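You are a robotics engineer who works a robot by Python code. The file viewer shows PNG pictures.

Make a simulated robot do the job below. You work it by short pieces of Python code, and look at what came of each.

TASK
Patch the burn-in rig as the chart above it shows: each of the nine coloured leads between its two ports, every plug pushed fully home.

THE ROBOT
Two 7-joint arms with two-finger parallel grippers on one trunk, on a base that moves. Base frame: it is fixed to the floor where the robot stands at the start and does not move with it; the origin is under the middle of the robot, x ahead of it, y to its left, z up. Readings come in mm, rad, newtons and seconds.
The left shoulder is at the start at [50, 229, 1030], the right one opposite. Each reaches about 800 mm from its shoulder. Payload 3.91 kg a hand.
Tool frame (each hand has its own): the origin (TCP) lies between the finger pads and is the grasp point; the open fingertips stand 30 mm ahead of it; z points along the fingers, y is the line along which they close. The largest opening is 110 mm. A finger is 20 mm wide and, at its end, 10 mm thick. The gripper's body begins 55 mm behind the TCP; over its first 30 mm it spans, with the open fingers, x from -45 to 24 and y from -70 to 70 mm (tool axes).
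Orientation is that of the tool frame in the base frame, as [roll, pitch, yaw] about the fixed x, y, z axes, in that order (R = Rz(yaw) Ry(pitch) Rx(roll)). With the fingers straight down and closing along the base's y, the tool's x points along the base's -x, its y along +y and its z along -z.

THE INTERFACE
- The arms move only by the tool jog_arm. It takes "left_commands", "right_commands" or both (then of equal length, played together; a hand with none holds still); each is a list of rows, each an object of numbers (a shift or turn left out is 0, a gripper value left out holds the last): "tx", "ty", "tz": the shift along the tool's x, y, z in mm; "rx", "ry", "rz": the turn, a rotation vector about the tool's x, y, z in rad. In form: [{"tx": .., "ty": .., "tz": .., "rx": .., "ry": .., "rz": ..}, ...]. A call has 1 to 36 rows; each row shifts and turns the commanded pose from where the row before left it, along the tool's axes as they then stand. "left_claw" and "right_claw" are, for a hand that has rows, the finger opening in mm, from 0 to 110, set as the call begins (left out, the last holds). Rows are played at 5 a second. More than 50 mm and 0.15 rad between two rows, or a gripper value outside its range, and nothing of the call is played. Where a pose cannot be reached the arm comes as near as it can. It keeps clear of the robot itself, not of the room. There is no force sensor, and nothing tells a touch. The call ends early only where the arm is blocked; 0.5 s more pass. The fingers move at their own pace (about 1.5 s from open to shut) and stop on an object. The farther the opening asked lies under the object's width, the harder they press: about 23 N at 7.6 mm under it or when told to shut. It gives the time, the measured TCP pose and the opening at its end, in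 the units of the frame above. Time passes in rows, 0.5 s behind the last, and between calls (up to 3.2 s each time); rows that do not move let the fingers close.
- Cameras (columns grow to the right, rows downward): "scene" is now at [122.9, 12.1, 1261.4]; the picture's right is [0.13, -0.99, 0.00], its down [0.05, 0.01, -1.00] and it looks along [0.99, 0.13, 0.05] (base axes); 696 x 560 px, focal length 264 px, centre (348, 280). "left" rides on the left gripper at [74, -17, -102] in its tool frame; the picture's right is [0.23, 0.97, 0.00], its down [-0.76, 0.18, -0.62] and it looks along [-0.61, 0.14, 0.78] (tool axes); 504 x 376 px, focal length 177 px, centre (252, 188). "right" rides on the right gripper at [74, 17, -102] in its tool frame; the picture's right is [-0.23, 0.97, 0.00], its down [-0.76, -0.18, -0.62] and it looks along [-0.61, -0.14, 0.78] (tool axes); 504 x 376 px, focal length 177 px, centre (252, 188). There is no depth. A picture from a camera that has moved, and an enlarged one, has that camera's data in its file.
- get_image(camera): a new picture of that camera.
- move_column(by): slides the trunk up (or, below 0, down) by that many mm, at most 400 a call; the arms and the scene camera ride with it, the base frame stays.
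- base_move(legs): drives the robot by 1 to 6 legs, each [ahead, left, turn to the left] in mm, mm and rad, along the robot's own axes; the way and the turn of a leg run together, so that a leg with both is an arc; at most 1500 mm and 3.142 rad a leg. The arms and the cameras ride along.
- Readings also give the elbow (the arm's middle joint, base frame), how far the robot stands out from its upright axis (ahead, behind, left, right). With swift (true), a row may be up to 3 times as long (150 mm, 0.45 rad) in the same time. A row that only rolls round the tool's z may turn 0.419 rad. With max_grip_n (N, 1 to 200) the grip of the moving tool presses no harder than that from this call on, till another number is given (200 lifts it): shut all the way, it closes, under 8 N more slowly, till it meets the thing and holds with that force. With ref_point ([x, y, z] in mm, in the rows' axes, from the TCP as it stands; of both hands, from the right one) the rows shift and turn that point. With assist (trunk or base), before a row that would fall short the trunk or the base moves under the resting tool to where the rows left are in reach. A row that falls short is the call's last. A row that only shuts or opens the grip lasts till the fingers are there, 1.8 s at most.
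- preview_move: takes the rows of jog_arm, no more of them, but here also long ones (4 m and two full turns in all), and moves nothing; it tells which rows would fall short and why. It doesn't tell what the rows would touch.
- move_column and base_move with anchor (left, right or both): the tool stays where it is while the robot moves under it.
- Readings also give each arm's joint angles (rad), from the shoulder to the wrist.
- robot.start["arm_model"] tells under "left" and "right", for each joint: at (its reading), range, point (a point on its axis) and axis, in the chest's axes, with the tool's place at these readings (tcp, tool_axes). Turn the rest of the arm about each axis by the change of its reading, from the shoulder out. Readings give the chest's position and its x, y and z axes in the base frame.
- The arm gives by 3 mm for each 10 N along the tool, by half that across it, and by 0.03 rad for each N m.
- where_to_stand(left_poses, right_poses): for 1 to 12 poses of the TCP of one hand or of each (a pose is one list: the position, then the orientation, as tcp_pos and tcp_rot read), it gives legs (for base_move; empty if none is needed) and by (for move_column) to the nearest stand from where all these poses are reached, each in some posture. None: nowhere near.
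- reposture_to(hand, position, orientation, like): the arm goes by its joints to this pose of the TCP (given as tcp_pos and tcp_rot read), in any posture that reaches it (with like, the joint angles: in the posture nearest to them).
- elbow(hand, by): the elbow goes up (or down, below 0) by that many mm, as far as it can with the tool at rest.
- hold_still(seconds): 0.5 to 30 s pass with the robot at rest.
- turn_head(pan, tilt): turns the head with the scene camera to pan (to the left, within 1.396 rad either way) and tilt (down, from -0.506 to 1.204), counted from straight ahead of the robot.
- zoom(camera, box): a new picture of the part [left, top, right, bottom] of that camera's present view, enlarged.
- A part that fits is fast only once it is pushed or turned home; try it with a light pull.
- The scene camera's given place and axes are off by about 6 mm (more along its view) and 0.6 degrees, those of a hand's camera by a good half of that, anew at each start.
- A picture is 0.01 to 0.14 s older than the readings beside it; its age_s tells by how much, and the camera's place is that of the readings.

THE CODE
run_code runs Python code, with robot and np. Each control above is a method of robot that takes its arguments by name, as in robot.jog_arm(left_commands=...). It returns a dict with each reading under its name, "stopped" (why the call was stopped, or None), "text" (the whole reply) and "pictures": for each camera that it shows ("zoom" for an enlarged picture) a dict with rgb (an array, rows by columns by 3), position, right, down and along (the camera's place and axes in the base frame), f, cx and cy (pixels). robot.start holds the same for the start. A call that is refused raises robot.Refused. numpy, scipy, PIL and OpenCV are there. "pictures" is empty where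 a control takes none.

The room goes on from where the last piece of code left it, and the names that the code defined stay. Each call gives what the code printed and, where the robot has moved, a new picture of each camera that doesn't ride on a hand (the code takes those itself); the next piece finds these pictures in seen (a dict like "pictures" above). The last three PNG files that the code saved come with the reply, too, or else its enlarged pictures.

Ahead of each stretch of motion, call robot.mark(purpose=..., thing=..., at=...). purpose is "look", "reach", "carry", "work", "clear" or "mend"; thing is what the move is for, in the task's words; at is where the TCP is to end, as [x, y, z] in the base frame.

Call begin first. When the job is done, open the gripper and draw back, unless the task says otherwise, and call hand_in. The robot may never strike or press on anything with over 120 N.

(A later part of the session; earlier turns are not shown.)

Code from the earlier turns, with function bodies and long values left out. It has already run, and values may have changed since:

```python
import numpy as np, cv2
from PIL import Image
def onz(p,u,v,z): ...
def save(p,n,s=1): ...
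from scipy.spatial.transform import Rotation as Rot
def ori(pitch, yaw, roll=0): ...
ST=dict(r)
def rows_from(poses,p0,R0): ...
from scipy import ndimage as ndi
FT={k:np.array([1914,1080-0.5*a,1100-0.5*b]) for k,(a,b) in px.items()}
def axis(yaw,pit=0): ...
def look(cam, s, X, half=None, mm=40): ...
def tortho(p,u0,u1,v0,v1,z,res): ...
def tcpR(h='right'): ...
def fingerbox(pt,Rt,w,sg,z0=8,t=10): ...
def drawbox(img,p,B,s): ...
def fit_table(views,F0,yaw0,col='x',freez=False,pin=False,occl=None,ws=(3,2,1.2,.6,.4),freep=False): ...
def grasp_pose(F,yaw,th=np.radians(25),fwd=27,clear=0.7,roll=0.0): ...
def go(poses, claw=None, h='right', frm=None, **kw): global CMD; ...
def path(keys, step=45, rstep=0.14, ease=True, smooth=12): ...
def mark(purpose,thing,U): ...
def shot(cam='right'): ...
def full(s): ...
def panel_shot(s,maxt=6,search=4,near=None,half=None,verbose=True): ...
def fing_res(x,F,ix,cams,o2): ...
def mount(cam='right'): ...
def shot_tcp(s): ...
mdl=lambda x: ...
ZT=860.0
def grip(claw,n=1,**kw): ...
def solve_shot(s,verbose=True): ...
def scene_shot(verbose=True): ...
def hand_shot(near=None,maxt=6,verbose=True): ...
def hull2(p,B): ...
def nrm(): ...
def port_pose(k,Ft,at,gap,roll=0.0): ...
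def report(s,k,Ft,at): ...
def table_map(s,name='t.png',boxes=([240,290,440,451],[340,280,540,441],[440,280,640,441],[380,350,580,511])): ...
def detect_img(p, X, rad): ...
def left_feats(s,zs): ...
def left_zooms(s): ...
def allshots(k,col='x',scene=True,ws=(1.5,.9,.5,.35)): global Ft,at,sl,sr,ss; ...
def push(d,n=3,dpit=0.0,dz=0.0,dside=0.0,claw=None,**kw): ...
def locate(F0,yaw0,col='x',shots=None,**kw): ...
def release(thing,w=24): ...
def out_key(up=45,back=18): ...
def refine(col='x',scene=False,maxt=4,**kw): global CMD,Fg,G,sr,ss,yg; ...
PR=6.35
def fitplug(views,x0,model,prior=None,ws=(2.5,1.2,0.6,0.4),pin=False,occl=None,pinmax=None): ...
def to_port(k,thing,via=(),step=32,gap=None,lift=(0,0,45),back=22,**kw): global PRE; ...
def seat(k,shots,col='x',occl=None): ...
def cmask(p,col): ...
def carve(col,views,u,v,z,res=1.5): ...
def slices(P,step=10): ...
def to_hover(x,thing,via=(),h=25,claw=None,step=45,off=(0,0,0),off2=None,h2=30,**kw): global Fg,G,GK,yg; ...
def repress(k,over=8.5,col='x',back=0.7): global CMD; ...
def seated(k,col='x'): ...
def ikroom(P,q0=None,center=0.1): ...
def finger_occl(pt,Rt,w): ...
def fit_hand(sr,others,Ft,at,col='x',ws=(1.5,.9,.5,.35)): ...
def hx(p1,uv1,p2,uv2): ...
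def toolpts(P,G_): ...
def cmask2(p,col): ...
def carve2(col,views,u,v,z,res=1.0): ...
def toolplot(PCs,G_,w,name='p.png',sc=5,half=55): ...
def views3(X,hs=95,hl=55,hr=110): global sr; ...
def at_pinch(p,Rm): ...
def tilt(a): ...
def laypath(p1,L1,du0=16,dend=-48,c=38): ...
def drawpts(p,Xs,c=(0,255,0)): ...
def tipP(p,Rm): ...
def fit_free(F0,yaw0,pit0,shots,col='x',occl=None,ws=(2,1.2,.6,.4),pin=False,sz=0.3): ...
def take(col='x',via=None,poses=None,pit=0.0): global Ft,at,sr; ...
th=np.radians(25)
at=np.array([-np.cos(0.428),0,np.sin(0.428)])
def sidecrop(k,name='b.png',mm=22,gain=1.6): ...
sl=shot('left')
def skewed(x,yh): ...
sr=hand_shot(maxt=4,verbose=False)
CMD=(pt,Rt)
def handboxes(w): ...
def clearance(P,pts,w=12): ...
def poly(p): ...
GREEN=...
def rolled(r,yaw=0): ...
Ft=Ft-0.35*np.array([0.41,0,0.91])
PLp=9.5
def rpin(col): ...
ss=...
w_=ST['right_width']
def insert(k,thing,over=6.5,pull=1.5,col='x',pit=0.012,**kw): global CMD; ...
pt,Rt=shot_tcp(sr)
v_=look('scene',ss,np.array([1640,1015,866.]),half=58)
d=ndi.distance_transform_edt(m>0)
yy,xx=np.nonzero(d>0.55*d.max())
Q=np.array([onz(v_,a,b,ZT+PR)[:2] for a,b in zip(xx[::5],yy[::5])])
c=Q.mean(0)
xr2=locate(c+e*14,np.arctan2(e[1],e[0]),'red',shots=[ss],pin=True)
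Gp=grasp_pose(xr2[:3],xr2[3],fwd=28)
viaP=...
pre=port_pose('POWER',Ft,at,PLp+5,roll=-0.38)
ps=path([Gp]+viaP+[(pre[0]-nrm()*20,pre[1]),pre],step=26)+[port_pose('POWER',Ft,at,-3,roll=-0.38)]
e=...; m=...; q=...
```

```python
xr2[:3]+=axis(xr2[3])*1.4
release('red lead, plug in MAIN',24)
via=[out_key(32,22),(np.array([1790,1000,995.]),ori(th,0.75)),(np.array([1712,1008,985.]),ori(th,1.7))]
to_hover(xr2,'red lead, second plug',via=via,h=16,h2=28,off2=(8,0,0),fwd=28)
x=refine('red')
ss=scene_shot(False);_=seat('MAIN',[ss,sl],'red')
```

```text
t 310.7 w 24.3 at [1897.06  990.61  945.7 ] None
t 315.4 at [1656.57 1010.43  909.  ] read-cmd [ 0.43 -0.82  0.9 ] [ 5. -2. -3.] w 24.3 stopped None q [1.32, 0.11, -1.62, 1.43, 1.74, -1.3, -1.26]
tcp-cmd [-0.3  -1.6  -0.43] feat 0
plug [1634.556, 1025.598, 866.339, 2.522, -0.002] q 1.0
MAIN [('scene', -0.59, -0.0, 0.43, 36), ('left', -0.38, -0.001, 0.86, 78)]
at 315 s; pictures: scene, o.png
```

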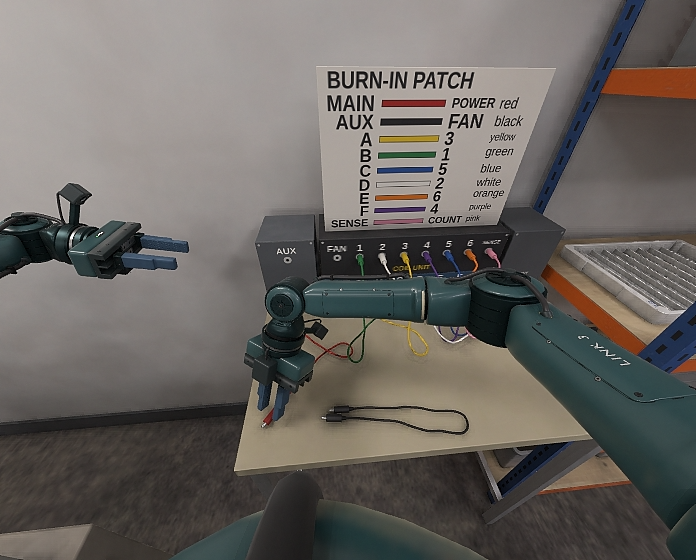

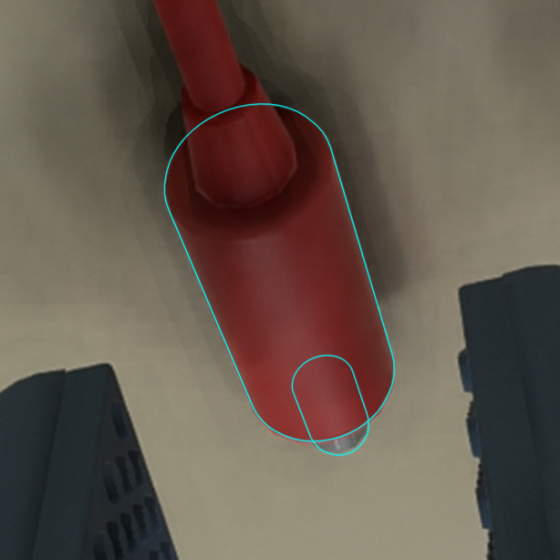

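```python
take('red')
w_=ST['right_width'];assert 10.8<w_<12.4,w_
to_port('POWER','red lead, plug to POWER',via=viaP,lift=None,step=25,back=20,roll=-0.38)
allshots('POWER','red')
save(look('scene',ss,np.array([1780,900,900.]),half=130),'b.png',1.8)
```

```text
t 316.3 at [1657.27 1008.88  893.5 ] read-cmd [-0.09 -0.47  1.4 ] [-6. -1. -1.] w 24.3 stopped None q [1.29, 0.1, -1.63, 1.4, 1.73, -1.3, -1.28]
t 316.8 w 11.3 at [1657.27 1008.88  893.5 ] None
tcp-G [ 0.18 -0.24  0.28] expected [-14.71   0.    35.52] in hand [-15.38   0.03  36.49] [-0.911, -0.0, 0.412] q 1.0 [(0, 0, 56)]
t 321.4 at [1882.49  886.55  945.5 ] read-cmd [-0.2  -0.26  0.98] [-4.  3. -5.] w 11.2 stopped None q [1.5, 0.01, -1.76, 1.07, 1.05, -1.5, 1.07]
in hand [-15.5    0.02  36.75] [-0.912, 0.002, 0.409] q 0.79 [(0, 0, 57), (1, 0, 21), (2, 0, 36), (2, 1, 31)] feat 8 5 tcp-cmd [-0.36 -0.07  0.65]
POWER tip depth -5.24 side -0.38 up 0.45 | face gap 14.74 | yaw -0.001 pitch -0.000
at 321 s; pictures: scene, o2.png, o.png, b.png
```

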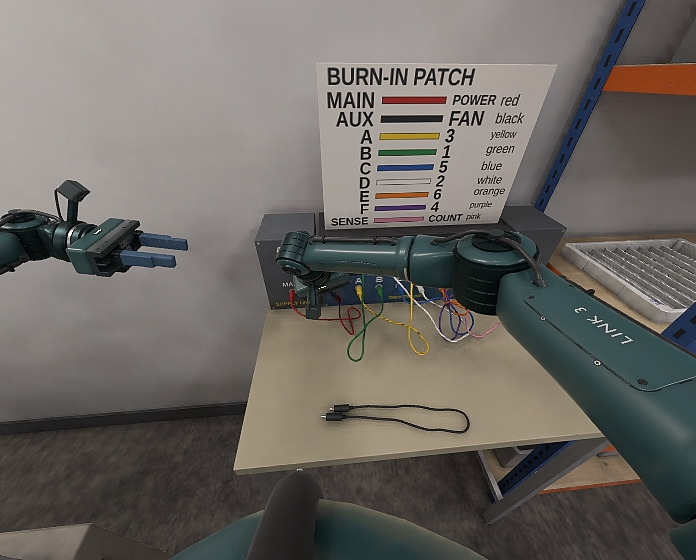

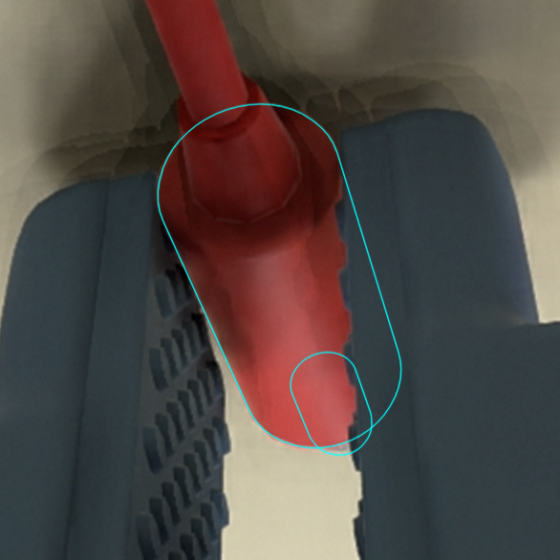

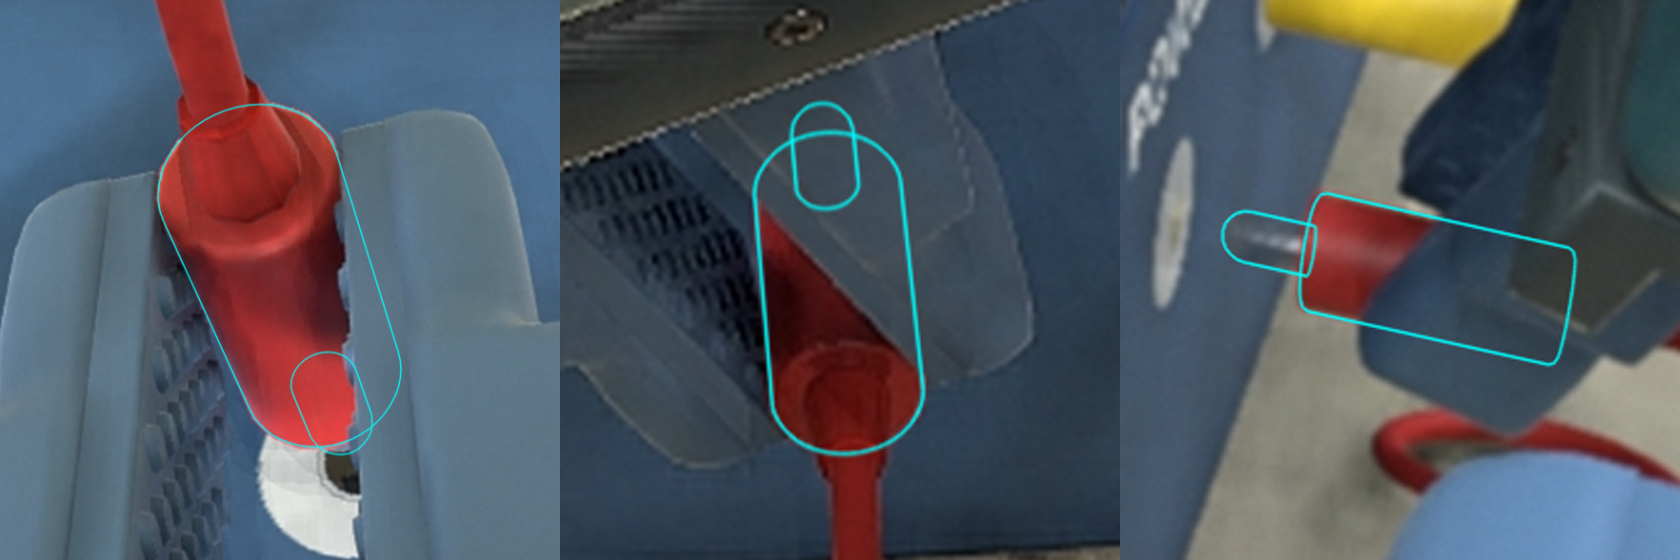

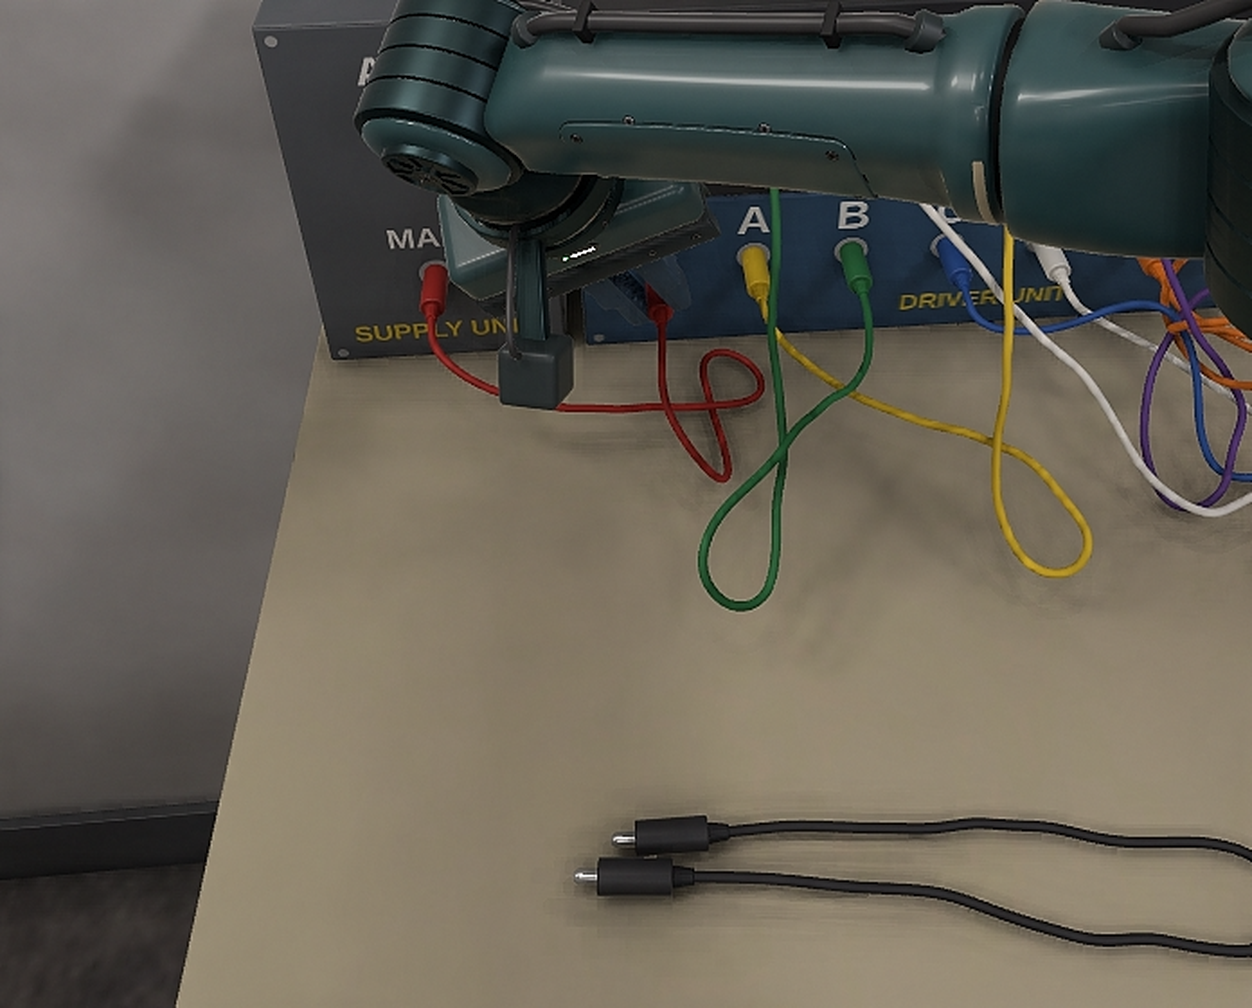

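```python
insert('POWER','red lead, plug in POWER',over=7.5,col='red',roll=-0.38)
pt,Rt=shot_tcp(sr);_=seat('POWER',[sr,ss,sl],'red',occl=finger_occl(pt,Rt,sr['w']));sidecrop('POWER',gain=1.4)
xk1=locate([1645,904],1.53,'black',shots=[ss],pin=True);I1=np.array(Image.open('o.png'))
xk2=locate([1632,919],1.5,'black',shots=[ss],pin=True);I2=np.array(Image.open('o.png'))
Image.fromarray(np.clip(np.hstack([I1,I2])*1.3,0,255).astype(np.uint8)).save('o.png')
v_=look('scene',ss,np.array([1635,880,866.]),half=58);Image.fromarray(tortho(v_,1590,1690,800,950,ZT+PR,0.125)).save('t.png')
```

```text
t 323.4 at [1896.8   886.88  945.2 ] read-cmd [ 1.23 -0.03  0.45] [ 4. -6.  4.] w 11.2 stopped None q [1.49, -0.01, -1.75, 0.99, 1.04, -1.47, 1.02]
in hand [-15.52  -0.02  36.71] [-0.913, 0.001, 0.408] q 0.91 [(0, 0, 57), (1, 0, 22), (2, 0, 34)] feat 6 1 tcp-cmd [1.05 0.03 0.15]
POWER tip depth 9.27 side 0.25 up 0.44 | face gap 0.23 | yaw 0.003 pitch 0.009
POWER [('right', -0.29, 0.011, 1.0, 58), ('scene', 0.04, 0.0, 1.0, 23), ('left', 0.13, -0.001, 0.74, 34)]
plug [1645.189, 904.113, 866.349, 1.537, -0.001] q 0.76
plug [1629.871, 918.901, 866.35, 1.627, -0.0] q 0.64
at 323 s; pictures: scene, b.png, o.png, t.png
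```

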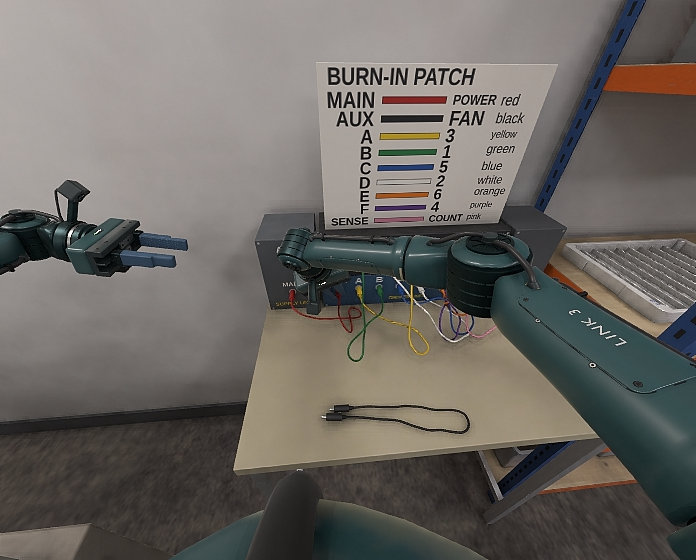

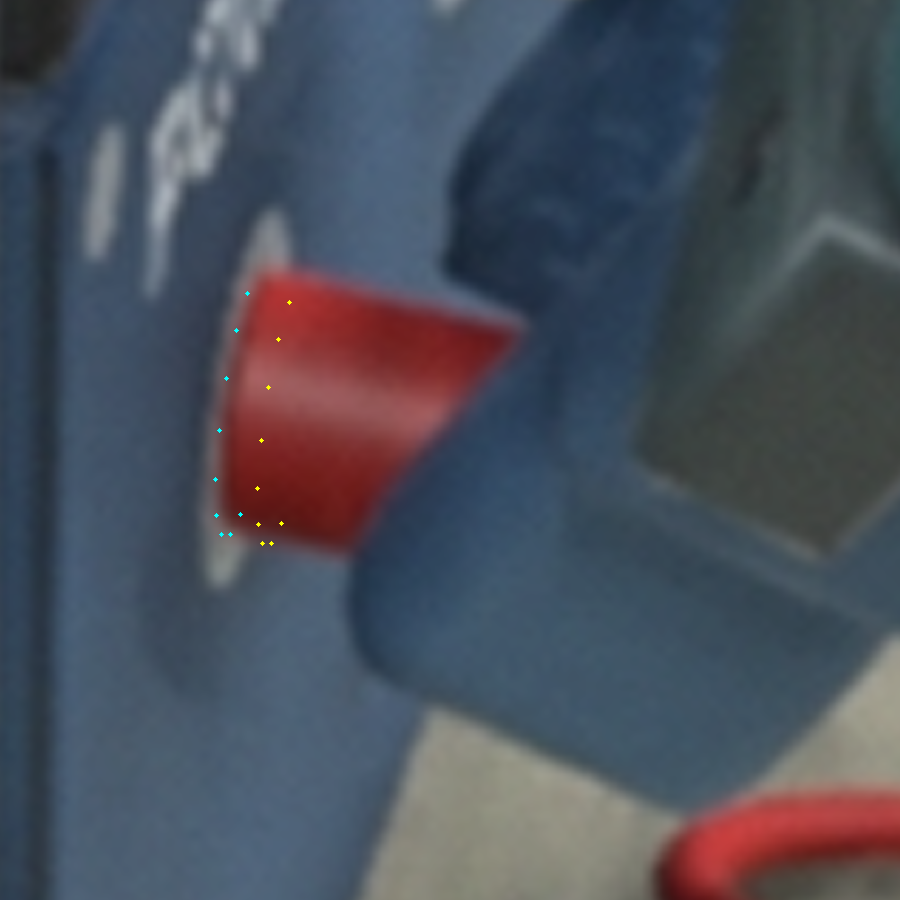

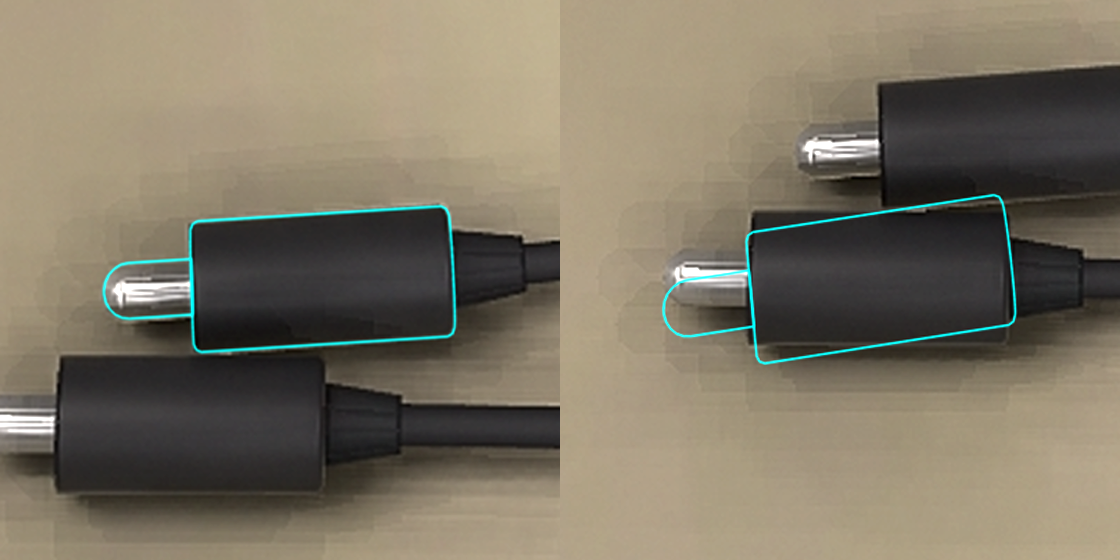

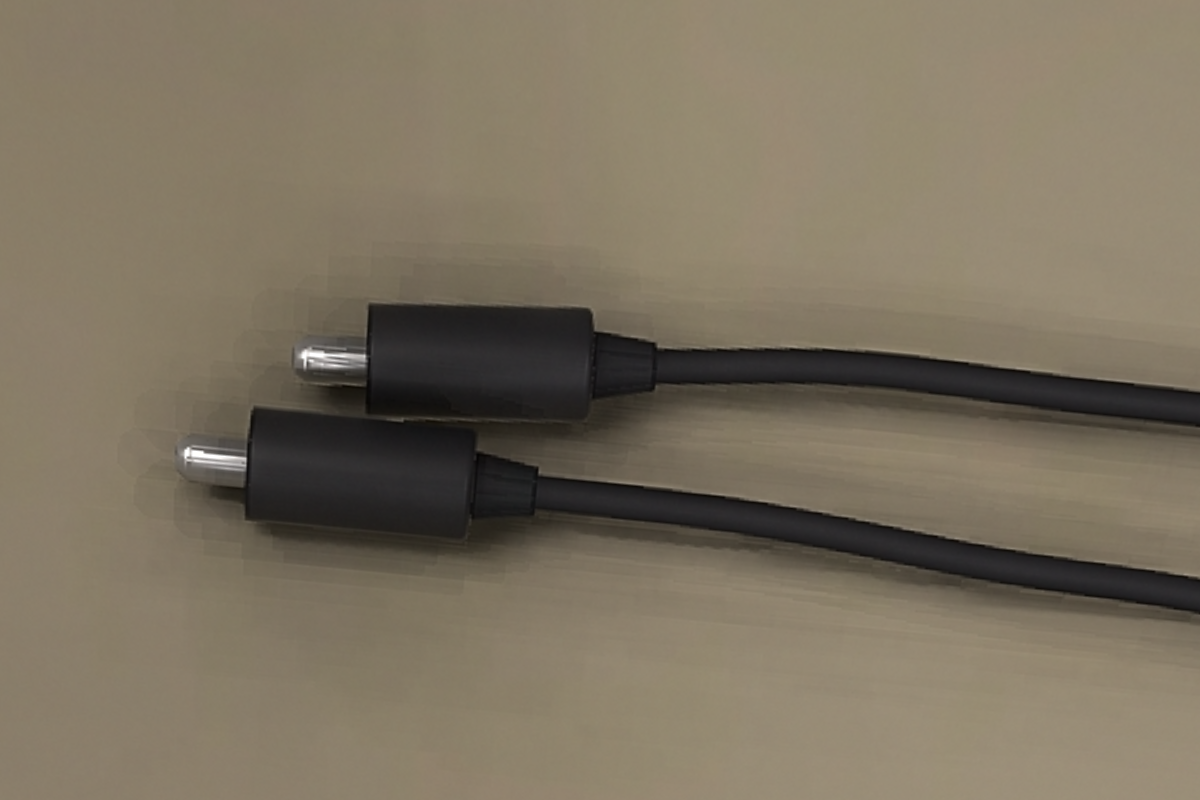

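```python
release('red lead, plug in POWER',22)
Fg,yg,GK=xk1[:3].copy(),xk1[3],dict(fwd=28);G=grasp_pose(Fg,yg,**GK);Rg=G[1];mark('reach','black lead, rear plug',G[0])
zg=G[0][2]+0.8
keys=[CMD,(CMD[0]-CMD[1][:,2]*34+[-8,0,0],CMD[1]),(np.array([1800,925,995.]),rolled(-0.2,0.45)),(np.array([1715,928,975.]),ori(th,1.15)),(np.array([1666,921,930.]),Rg),(np.array([1664,920,zg+6]),Rg)]
ps=path(keys,step=40)
ps+=[(np.array(p,float),Rg) for p in[(1662,920,zg),(1652,920,zg),(1641,920,zg),(1631,919.5,zg),(1631,918,zg+7),(1638,903,zg+15),(G[0][0]+0.5,G[0][1]+5,zg+15)]]
print(len(ps),[clearance(P,GREEN,22)[0] for P in ps],ikroom(G))
go(ps)
x=refine('black')
save(look('right',sr,Fg+[-5,-10,0],half=85),'c.png',2)
```

```text
t 323.9 w 22.3 at [1895.67  887.31  946.1 ] None
22 [37, 53, 54, 58, 66, 71, 72, 65, 59, 57, 56, 49, 48, 36, 20, 15, 22, 31, 39, 43, 43, 46] (array([ 1.32,  0.69, -1.74,  2.06,  1.3 , -0.94, -0.14]), 0.0, 0.46, array([1579.,  509., 1129.]), array([1642.,  796., 1064.]))
t 328.8 at [1644.11  881.55  908.6 ] read-cmd [-0.64  0.43  0.69] [ 5. -4.  0.] w 22.3 stopped None q [1.36, 0.68, -1.73, 2.07, 1.32, -0.96, -0.12]
tcp-cmd [-0.78  0.18  0.12] feat 1
plug [1645.009, 903.797, 866.348, 1.546, 0.0] q 1.0
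at 329 s; pictures: scene, o.png, c.png
```

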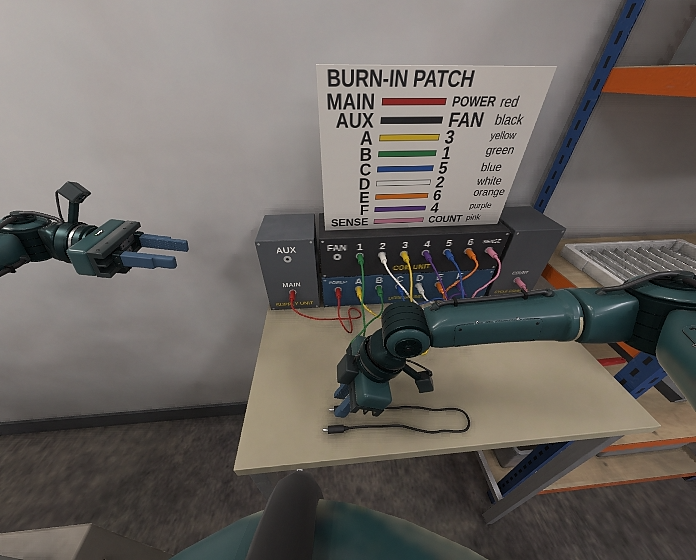

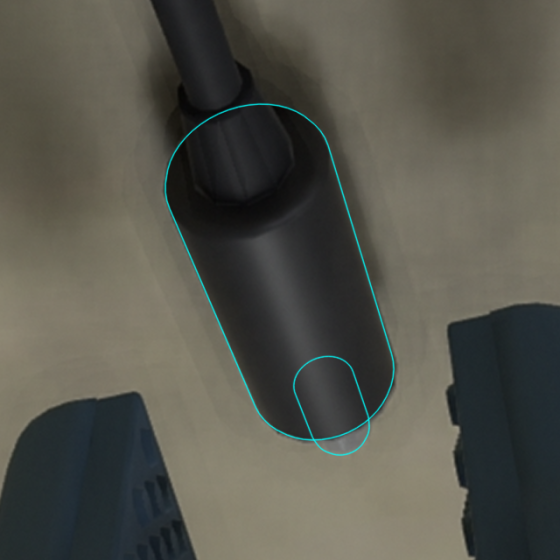

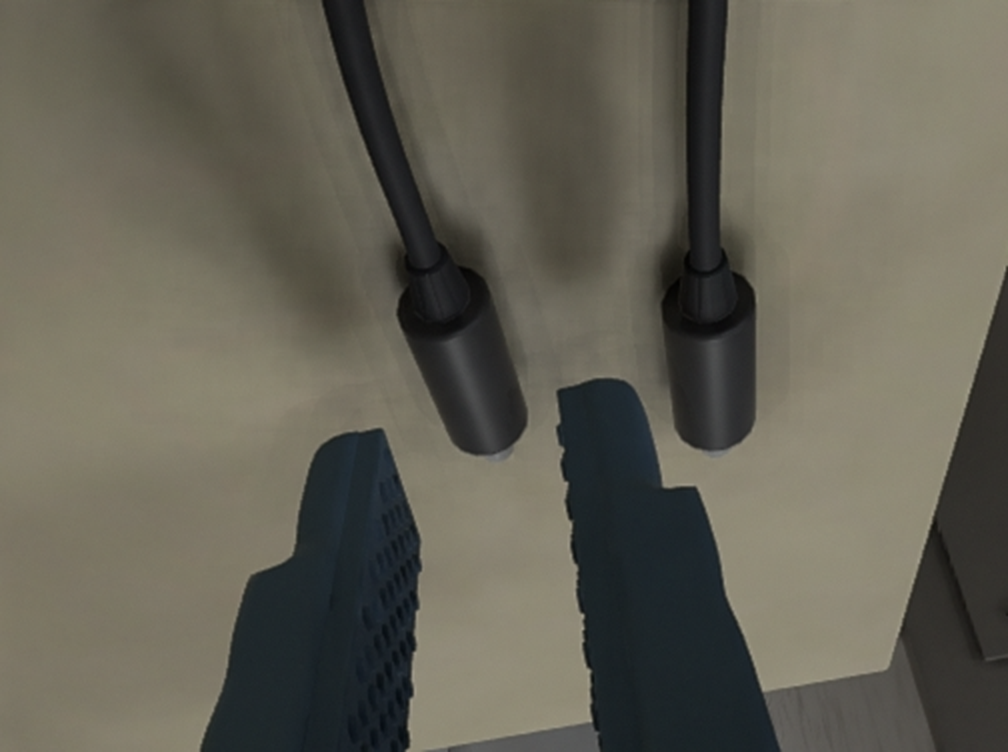

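```python
take('black')
w_=ST['right_width'];assert 10.8<w_<12.4,w_
to_port('FAN','black lead, plug to FAN',via=[(np.array([1658,884,930.]),ori(th,1.3)),(np.array([1708,900,1000.]),ori(th,0.7)),(np.array([1790,888,1046.]),ori(th,0.15))],lift=None,step=20,back=20)
allshots('FAN','black')
save(look('scene',ss,np.array([1740,860,900.]),half=140),'b.png',1.8)
```

```text
t 329.9 at [1646.3   875.68  893.3 ] read-cmd [ 1.98 -0.12  1.19] [-3.  2. -3.] w 22.3 stopped None q [1.33, 0.68, -1.75, 2.05, 1.32, -0.94, -0.15]
t 330.7 w 11.4 at [1646.39  875.79  893.3 ] None
tcp-G [ 1.1  -0.07  0.01] expected [-14.58   0.    35.18] in hand [-14.39   0.03  34.7 ] [-0.912, -0.001, 0.41] q 1.0 [(0, 0, 58)]
t 334.6 at [1885.07  876.19 1045.6 ] read-cmd [ 0.78 -0.62  0.14] [ 0. -1. -0.] w 11.3 stopped None q [1.58, 0.27, -1.52, 1.31, 1.2, -1.42, 1.07]
in hand [-14.89  -0.06  35.6 ] [-0.912, 0.002, 0.409] q 0.8 [(0, 0, 58), (2, 0, 43), (2, 1, 29)] feat 18 5 tcp-cmd [ 0.95 -0.07  0.11]
FAN tip depth -3.20 side -0.07 up -0.46 | face gap 12.70 | yaw 0.004 pitch 0.002
at 335 s; pictures: scene, o2.png, o.png, b.png
```

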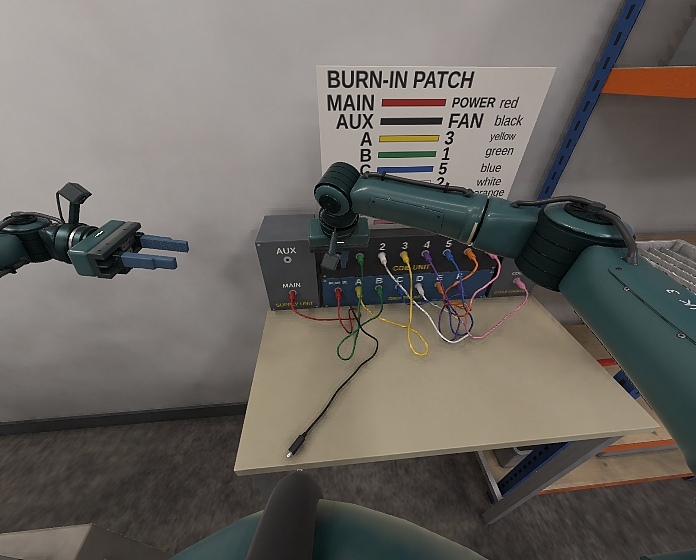

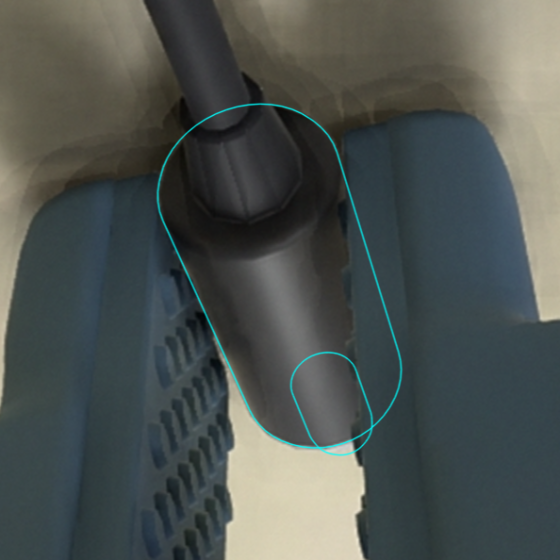

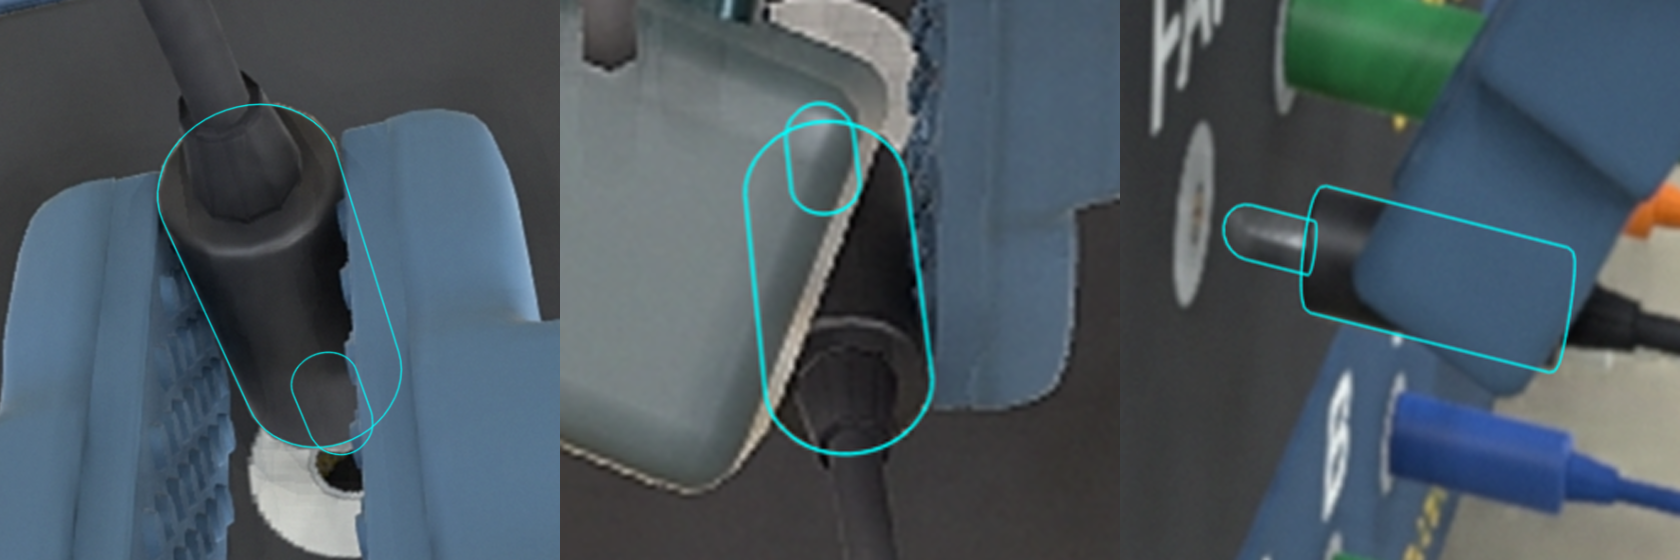

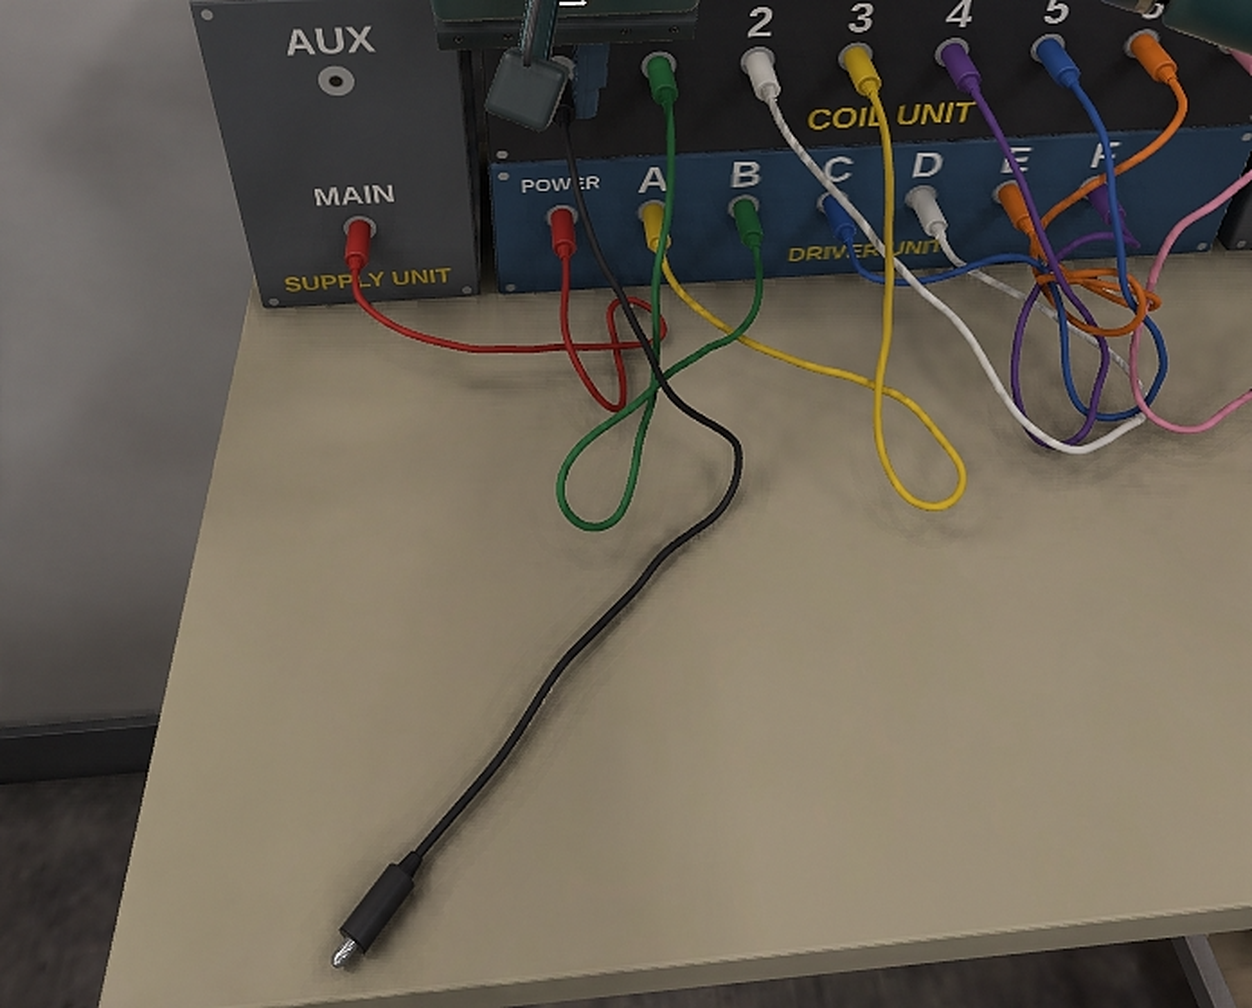

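```python
insert('FAN','black lead, plug in FAN',over=7.5,col='black')
pt,Rt=shot_tcp(sr);_=seat('FAN',[sr,sl],'black',occl=finger_occl(pt,Rt,sr['w']));sidecrop('FAN',gain=1.8);_=seat('POWER',[ss,sl],'red');Image.open('o.png').save('o1.png')
v_=look('scene',ss,np.array([1595,965,866.]),half=58);Image.fromarray(tortho(v_,1540,1660,900,1030,ZT+PR,0.2)).save('t.png')
```

```text
t 336.7 at [1898.5   876.17 1047.2 ] read-cmd [ 1.99 -0.74  1.09] [-5. -3. -2.] w 11.3 stopped None q [1.58, 0.24, -1.52, 1.24, 1.2, -1.41, 1.03]
in hand [-14.91  -0.03  35.51] [-0.913, 0.001, 0.409] q 0.77 [(0, 0, 58), (2, 0, 43)] feat 18 1 tcp-cmd [ 1.43  0.24 -0.37]
FAN tip depth 9.58 side 0.11 up -0.05 | face gap -0.08 | yaw -0.002 pitch 0.006
FAN [('right', 0.01, 0.008, 1.0, 57), ('left', -0.05, 0.0, 0.65, 42)]
POWER [('scene', -0.46, 0.001, 0.94, 83), ('left', 0.2, -0.0, 0.72, 102)]
at 337 s; pictures: scene, b.png, o1.png, t.png
```

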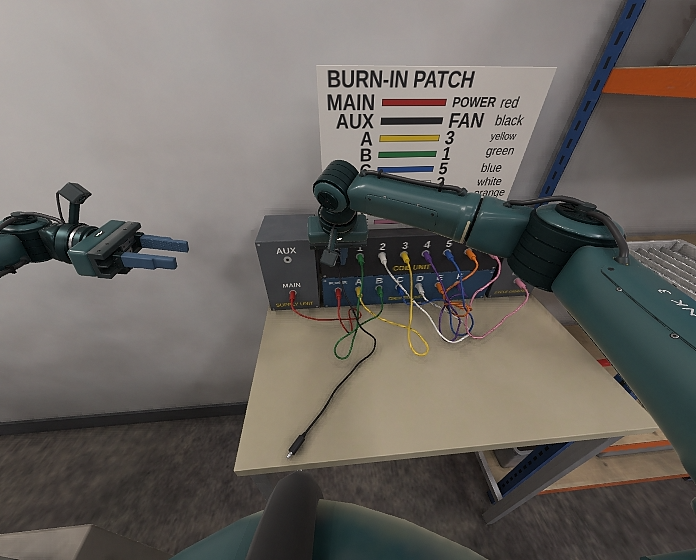

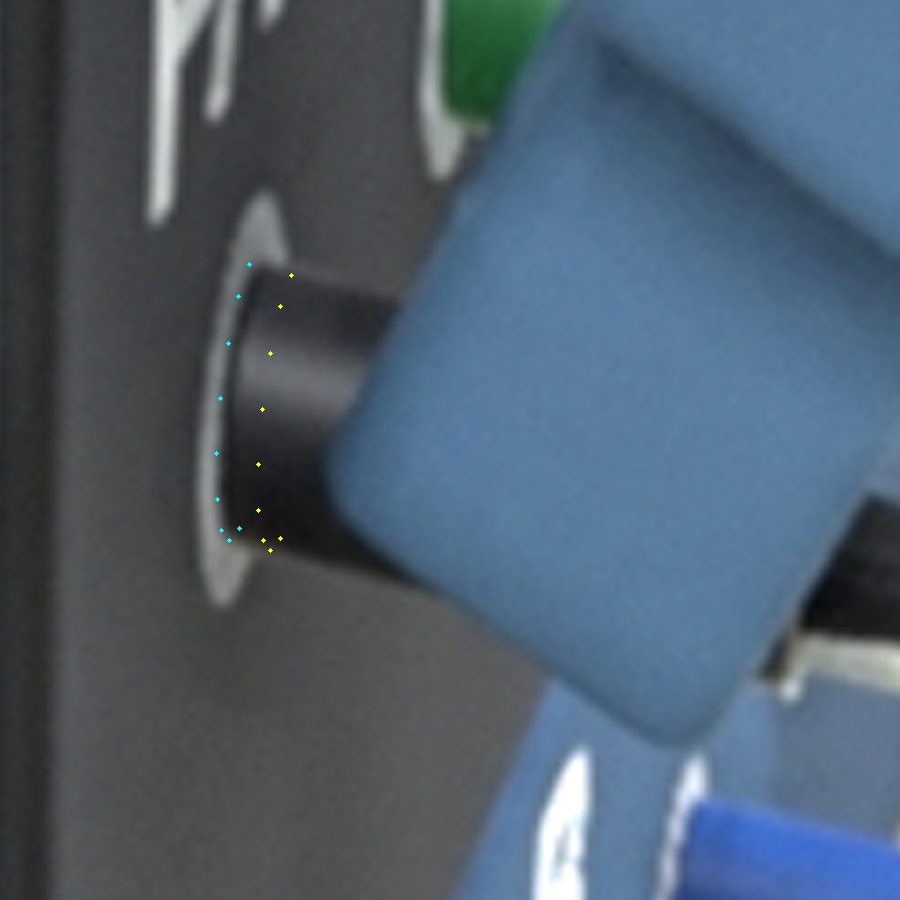

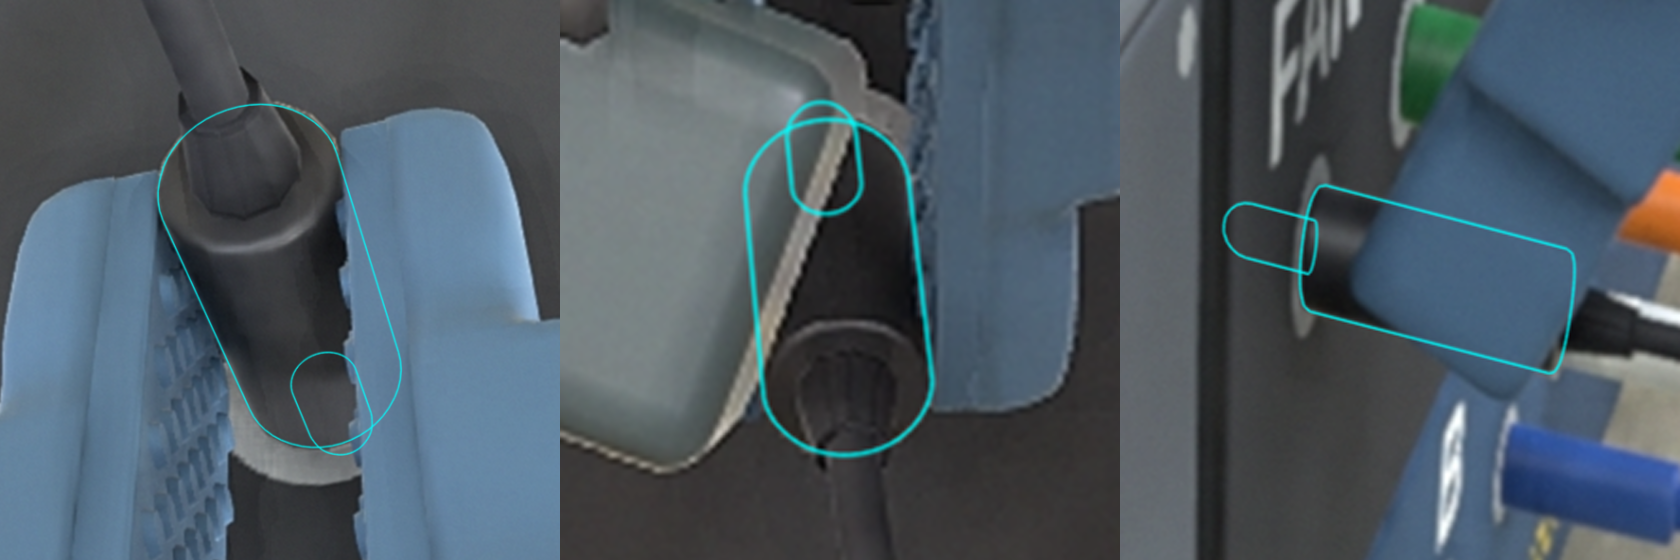

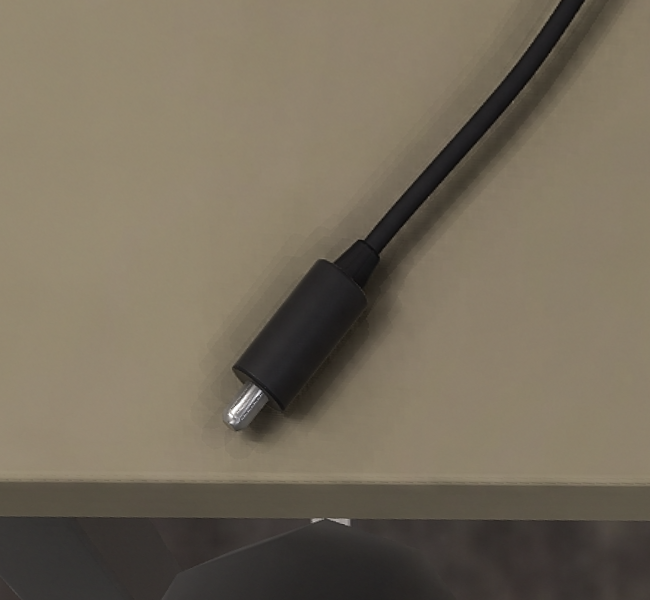

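```python
xk2=locate([1582.4,978.4],2.48,'black',shots=[ss],pin=True);xk2[3]%=2*np.pi;Image.open('o.png').save('o1.png')
via=[out_key(32,22),(np.array([1780,905,1062.]),ori(th,0.75)),(np.array([1680,938,1020.]),ori(th,1.7))]
Gp=grasp_pose(xk2[:3],xk2[3],fwd=28)
ps=path([CMD]+via+[(Gp[0]+[8,0,44],Gp[1]),(Gp[0]+[0,0,16],Gp[1])]);print(ikroom(Gp,np.array([1.3,0.2,-1.6,1.5,1.7,-1.3,-1.2])),min(clearance(P,GREEN+[0,15,0],24)[0] for P in ps))
t=robot.preview_move(right_commands=rows_from(ps+[Gp],*CMD))['text'];print(t)
if 'every row is in reach' in t:
    release('black lead, plug in FAN',24)
    to_hover(xk2,'black lead, last plug',via=via,h=16,h2=28,off2=(8,0,0),fwd=28)
    x=refine('black')
```

```text
plug [1582.422, 978.232, 866.341, 2.477, -0.008] q 0.84
(array([ 1.24,  0.31, -1.62,  1.76,  1.61, -1.26, -1.08]), 0.0, 0.71, array([1621.,  616., 1097.]), array([1668.,  911., 1064.])) 20
every row is in reach
t 337.2 w 24.3 at [1895.68  876.28 1046.6 ] None
t 342.0 at [1603.36  962.68  909.2 ] read-cmd [-1.11  1.71  1.09] [-6.  2. -4.] w 24.3 stopped None q [1.25, 0.3, -1.59, 1.77, 1.63, -1.3, -1.05]
tcp-cmd [-1.39  0.12 -1.62] feat 0
plug [1582.371, 976.029, 866.27, 2.486, -0.002] q 1.0
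at 342 s; pictures: scene, o1.png, o.png
```

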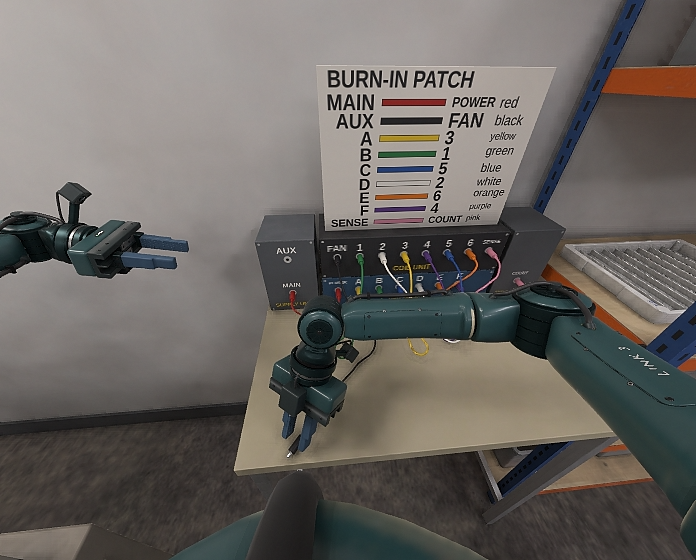

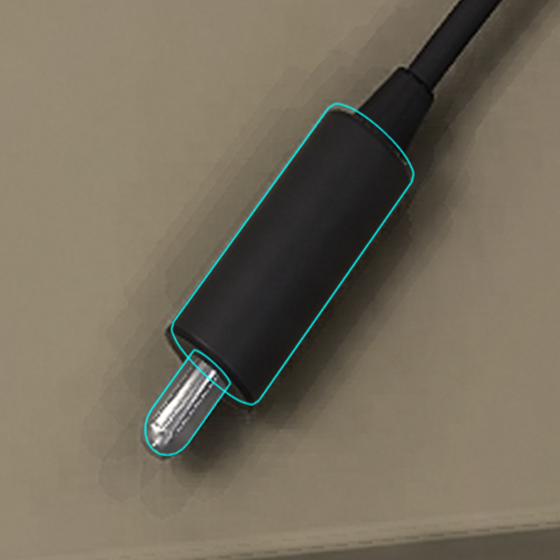

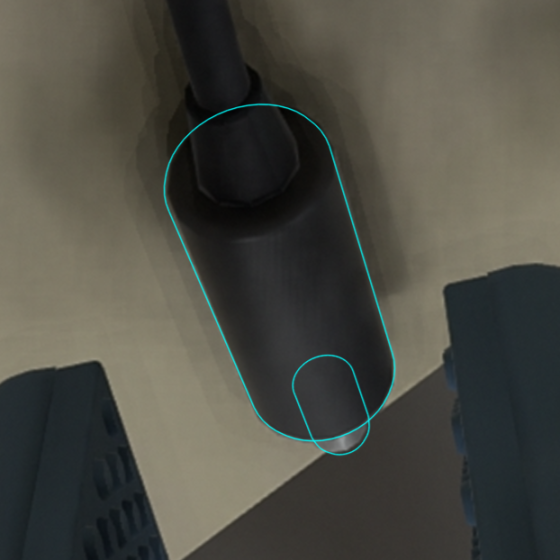

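```python
take('black')
w_=ST['right_width'];assert 10.8<w_<12.4,w_
to_port('AUX','black lead, plug to AUX',via=[(np.array([1608,965,965.]),ori(th,2.25)),(np.array([1628,978,1065.]),ori(th,1.7)),(np.array([1710,1000,1088.]),ori(th,0.9)),(np.array([1800,998,1058.]),ori(th,0.22))],lift=None,step=26,back=20)
allshots('AUX','black')
save(look('scene',ss,np.array([1780,900,930.]),half=140),'b.png',1.8)
```

```text
t 342.8 at [1605.8   960.53  893.1 ] read-cmd [1.24 1.58 1.06] [ 4.  1. -2.] w 24.3 stopped None q [1.23, 0.31, -1.6, 1.75, 1.61, -1.28, -1.09]
t 343.3 w 11.6 at [1605.91  960.44  893.  ] None
tcp-G [ 1.14 -1.56  0.14] expected [-16.06   0.    36.12] in hand [-15.48   0.02  36.52] [-0.91, -0.001, 0.415] q 1.0 [(0, 0, 56)]
t 348.2 at [1885.11  991.04 1047.7 ] read-cmd [ 1.91 -1.04  1.15] [ 6. -0.  2.] w 11.6 stopped None q [1.59, -0.09, -1.54, 0.96, 1.2, -1.4, 1.09]
in hand [-14.5    0.1   35.53] [-0.901, -0.003, 0.433] q 0.69 [(0, 0, 50), (1, 0, 45), (2, 0, 23), (2, 1, 18)] feat 18 0 tcp-cmd [1.79 0.04 1.6 ]
AUX tip depth -4.54 side 0.28 up 1.87 | face gap 14.03 | yaw -0.001 pitch -0.021
at 349 s; pictures: scene, o2.png, o.png, b.png
```

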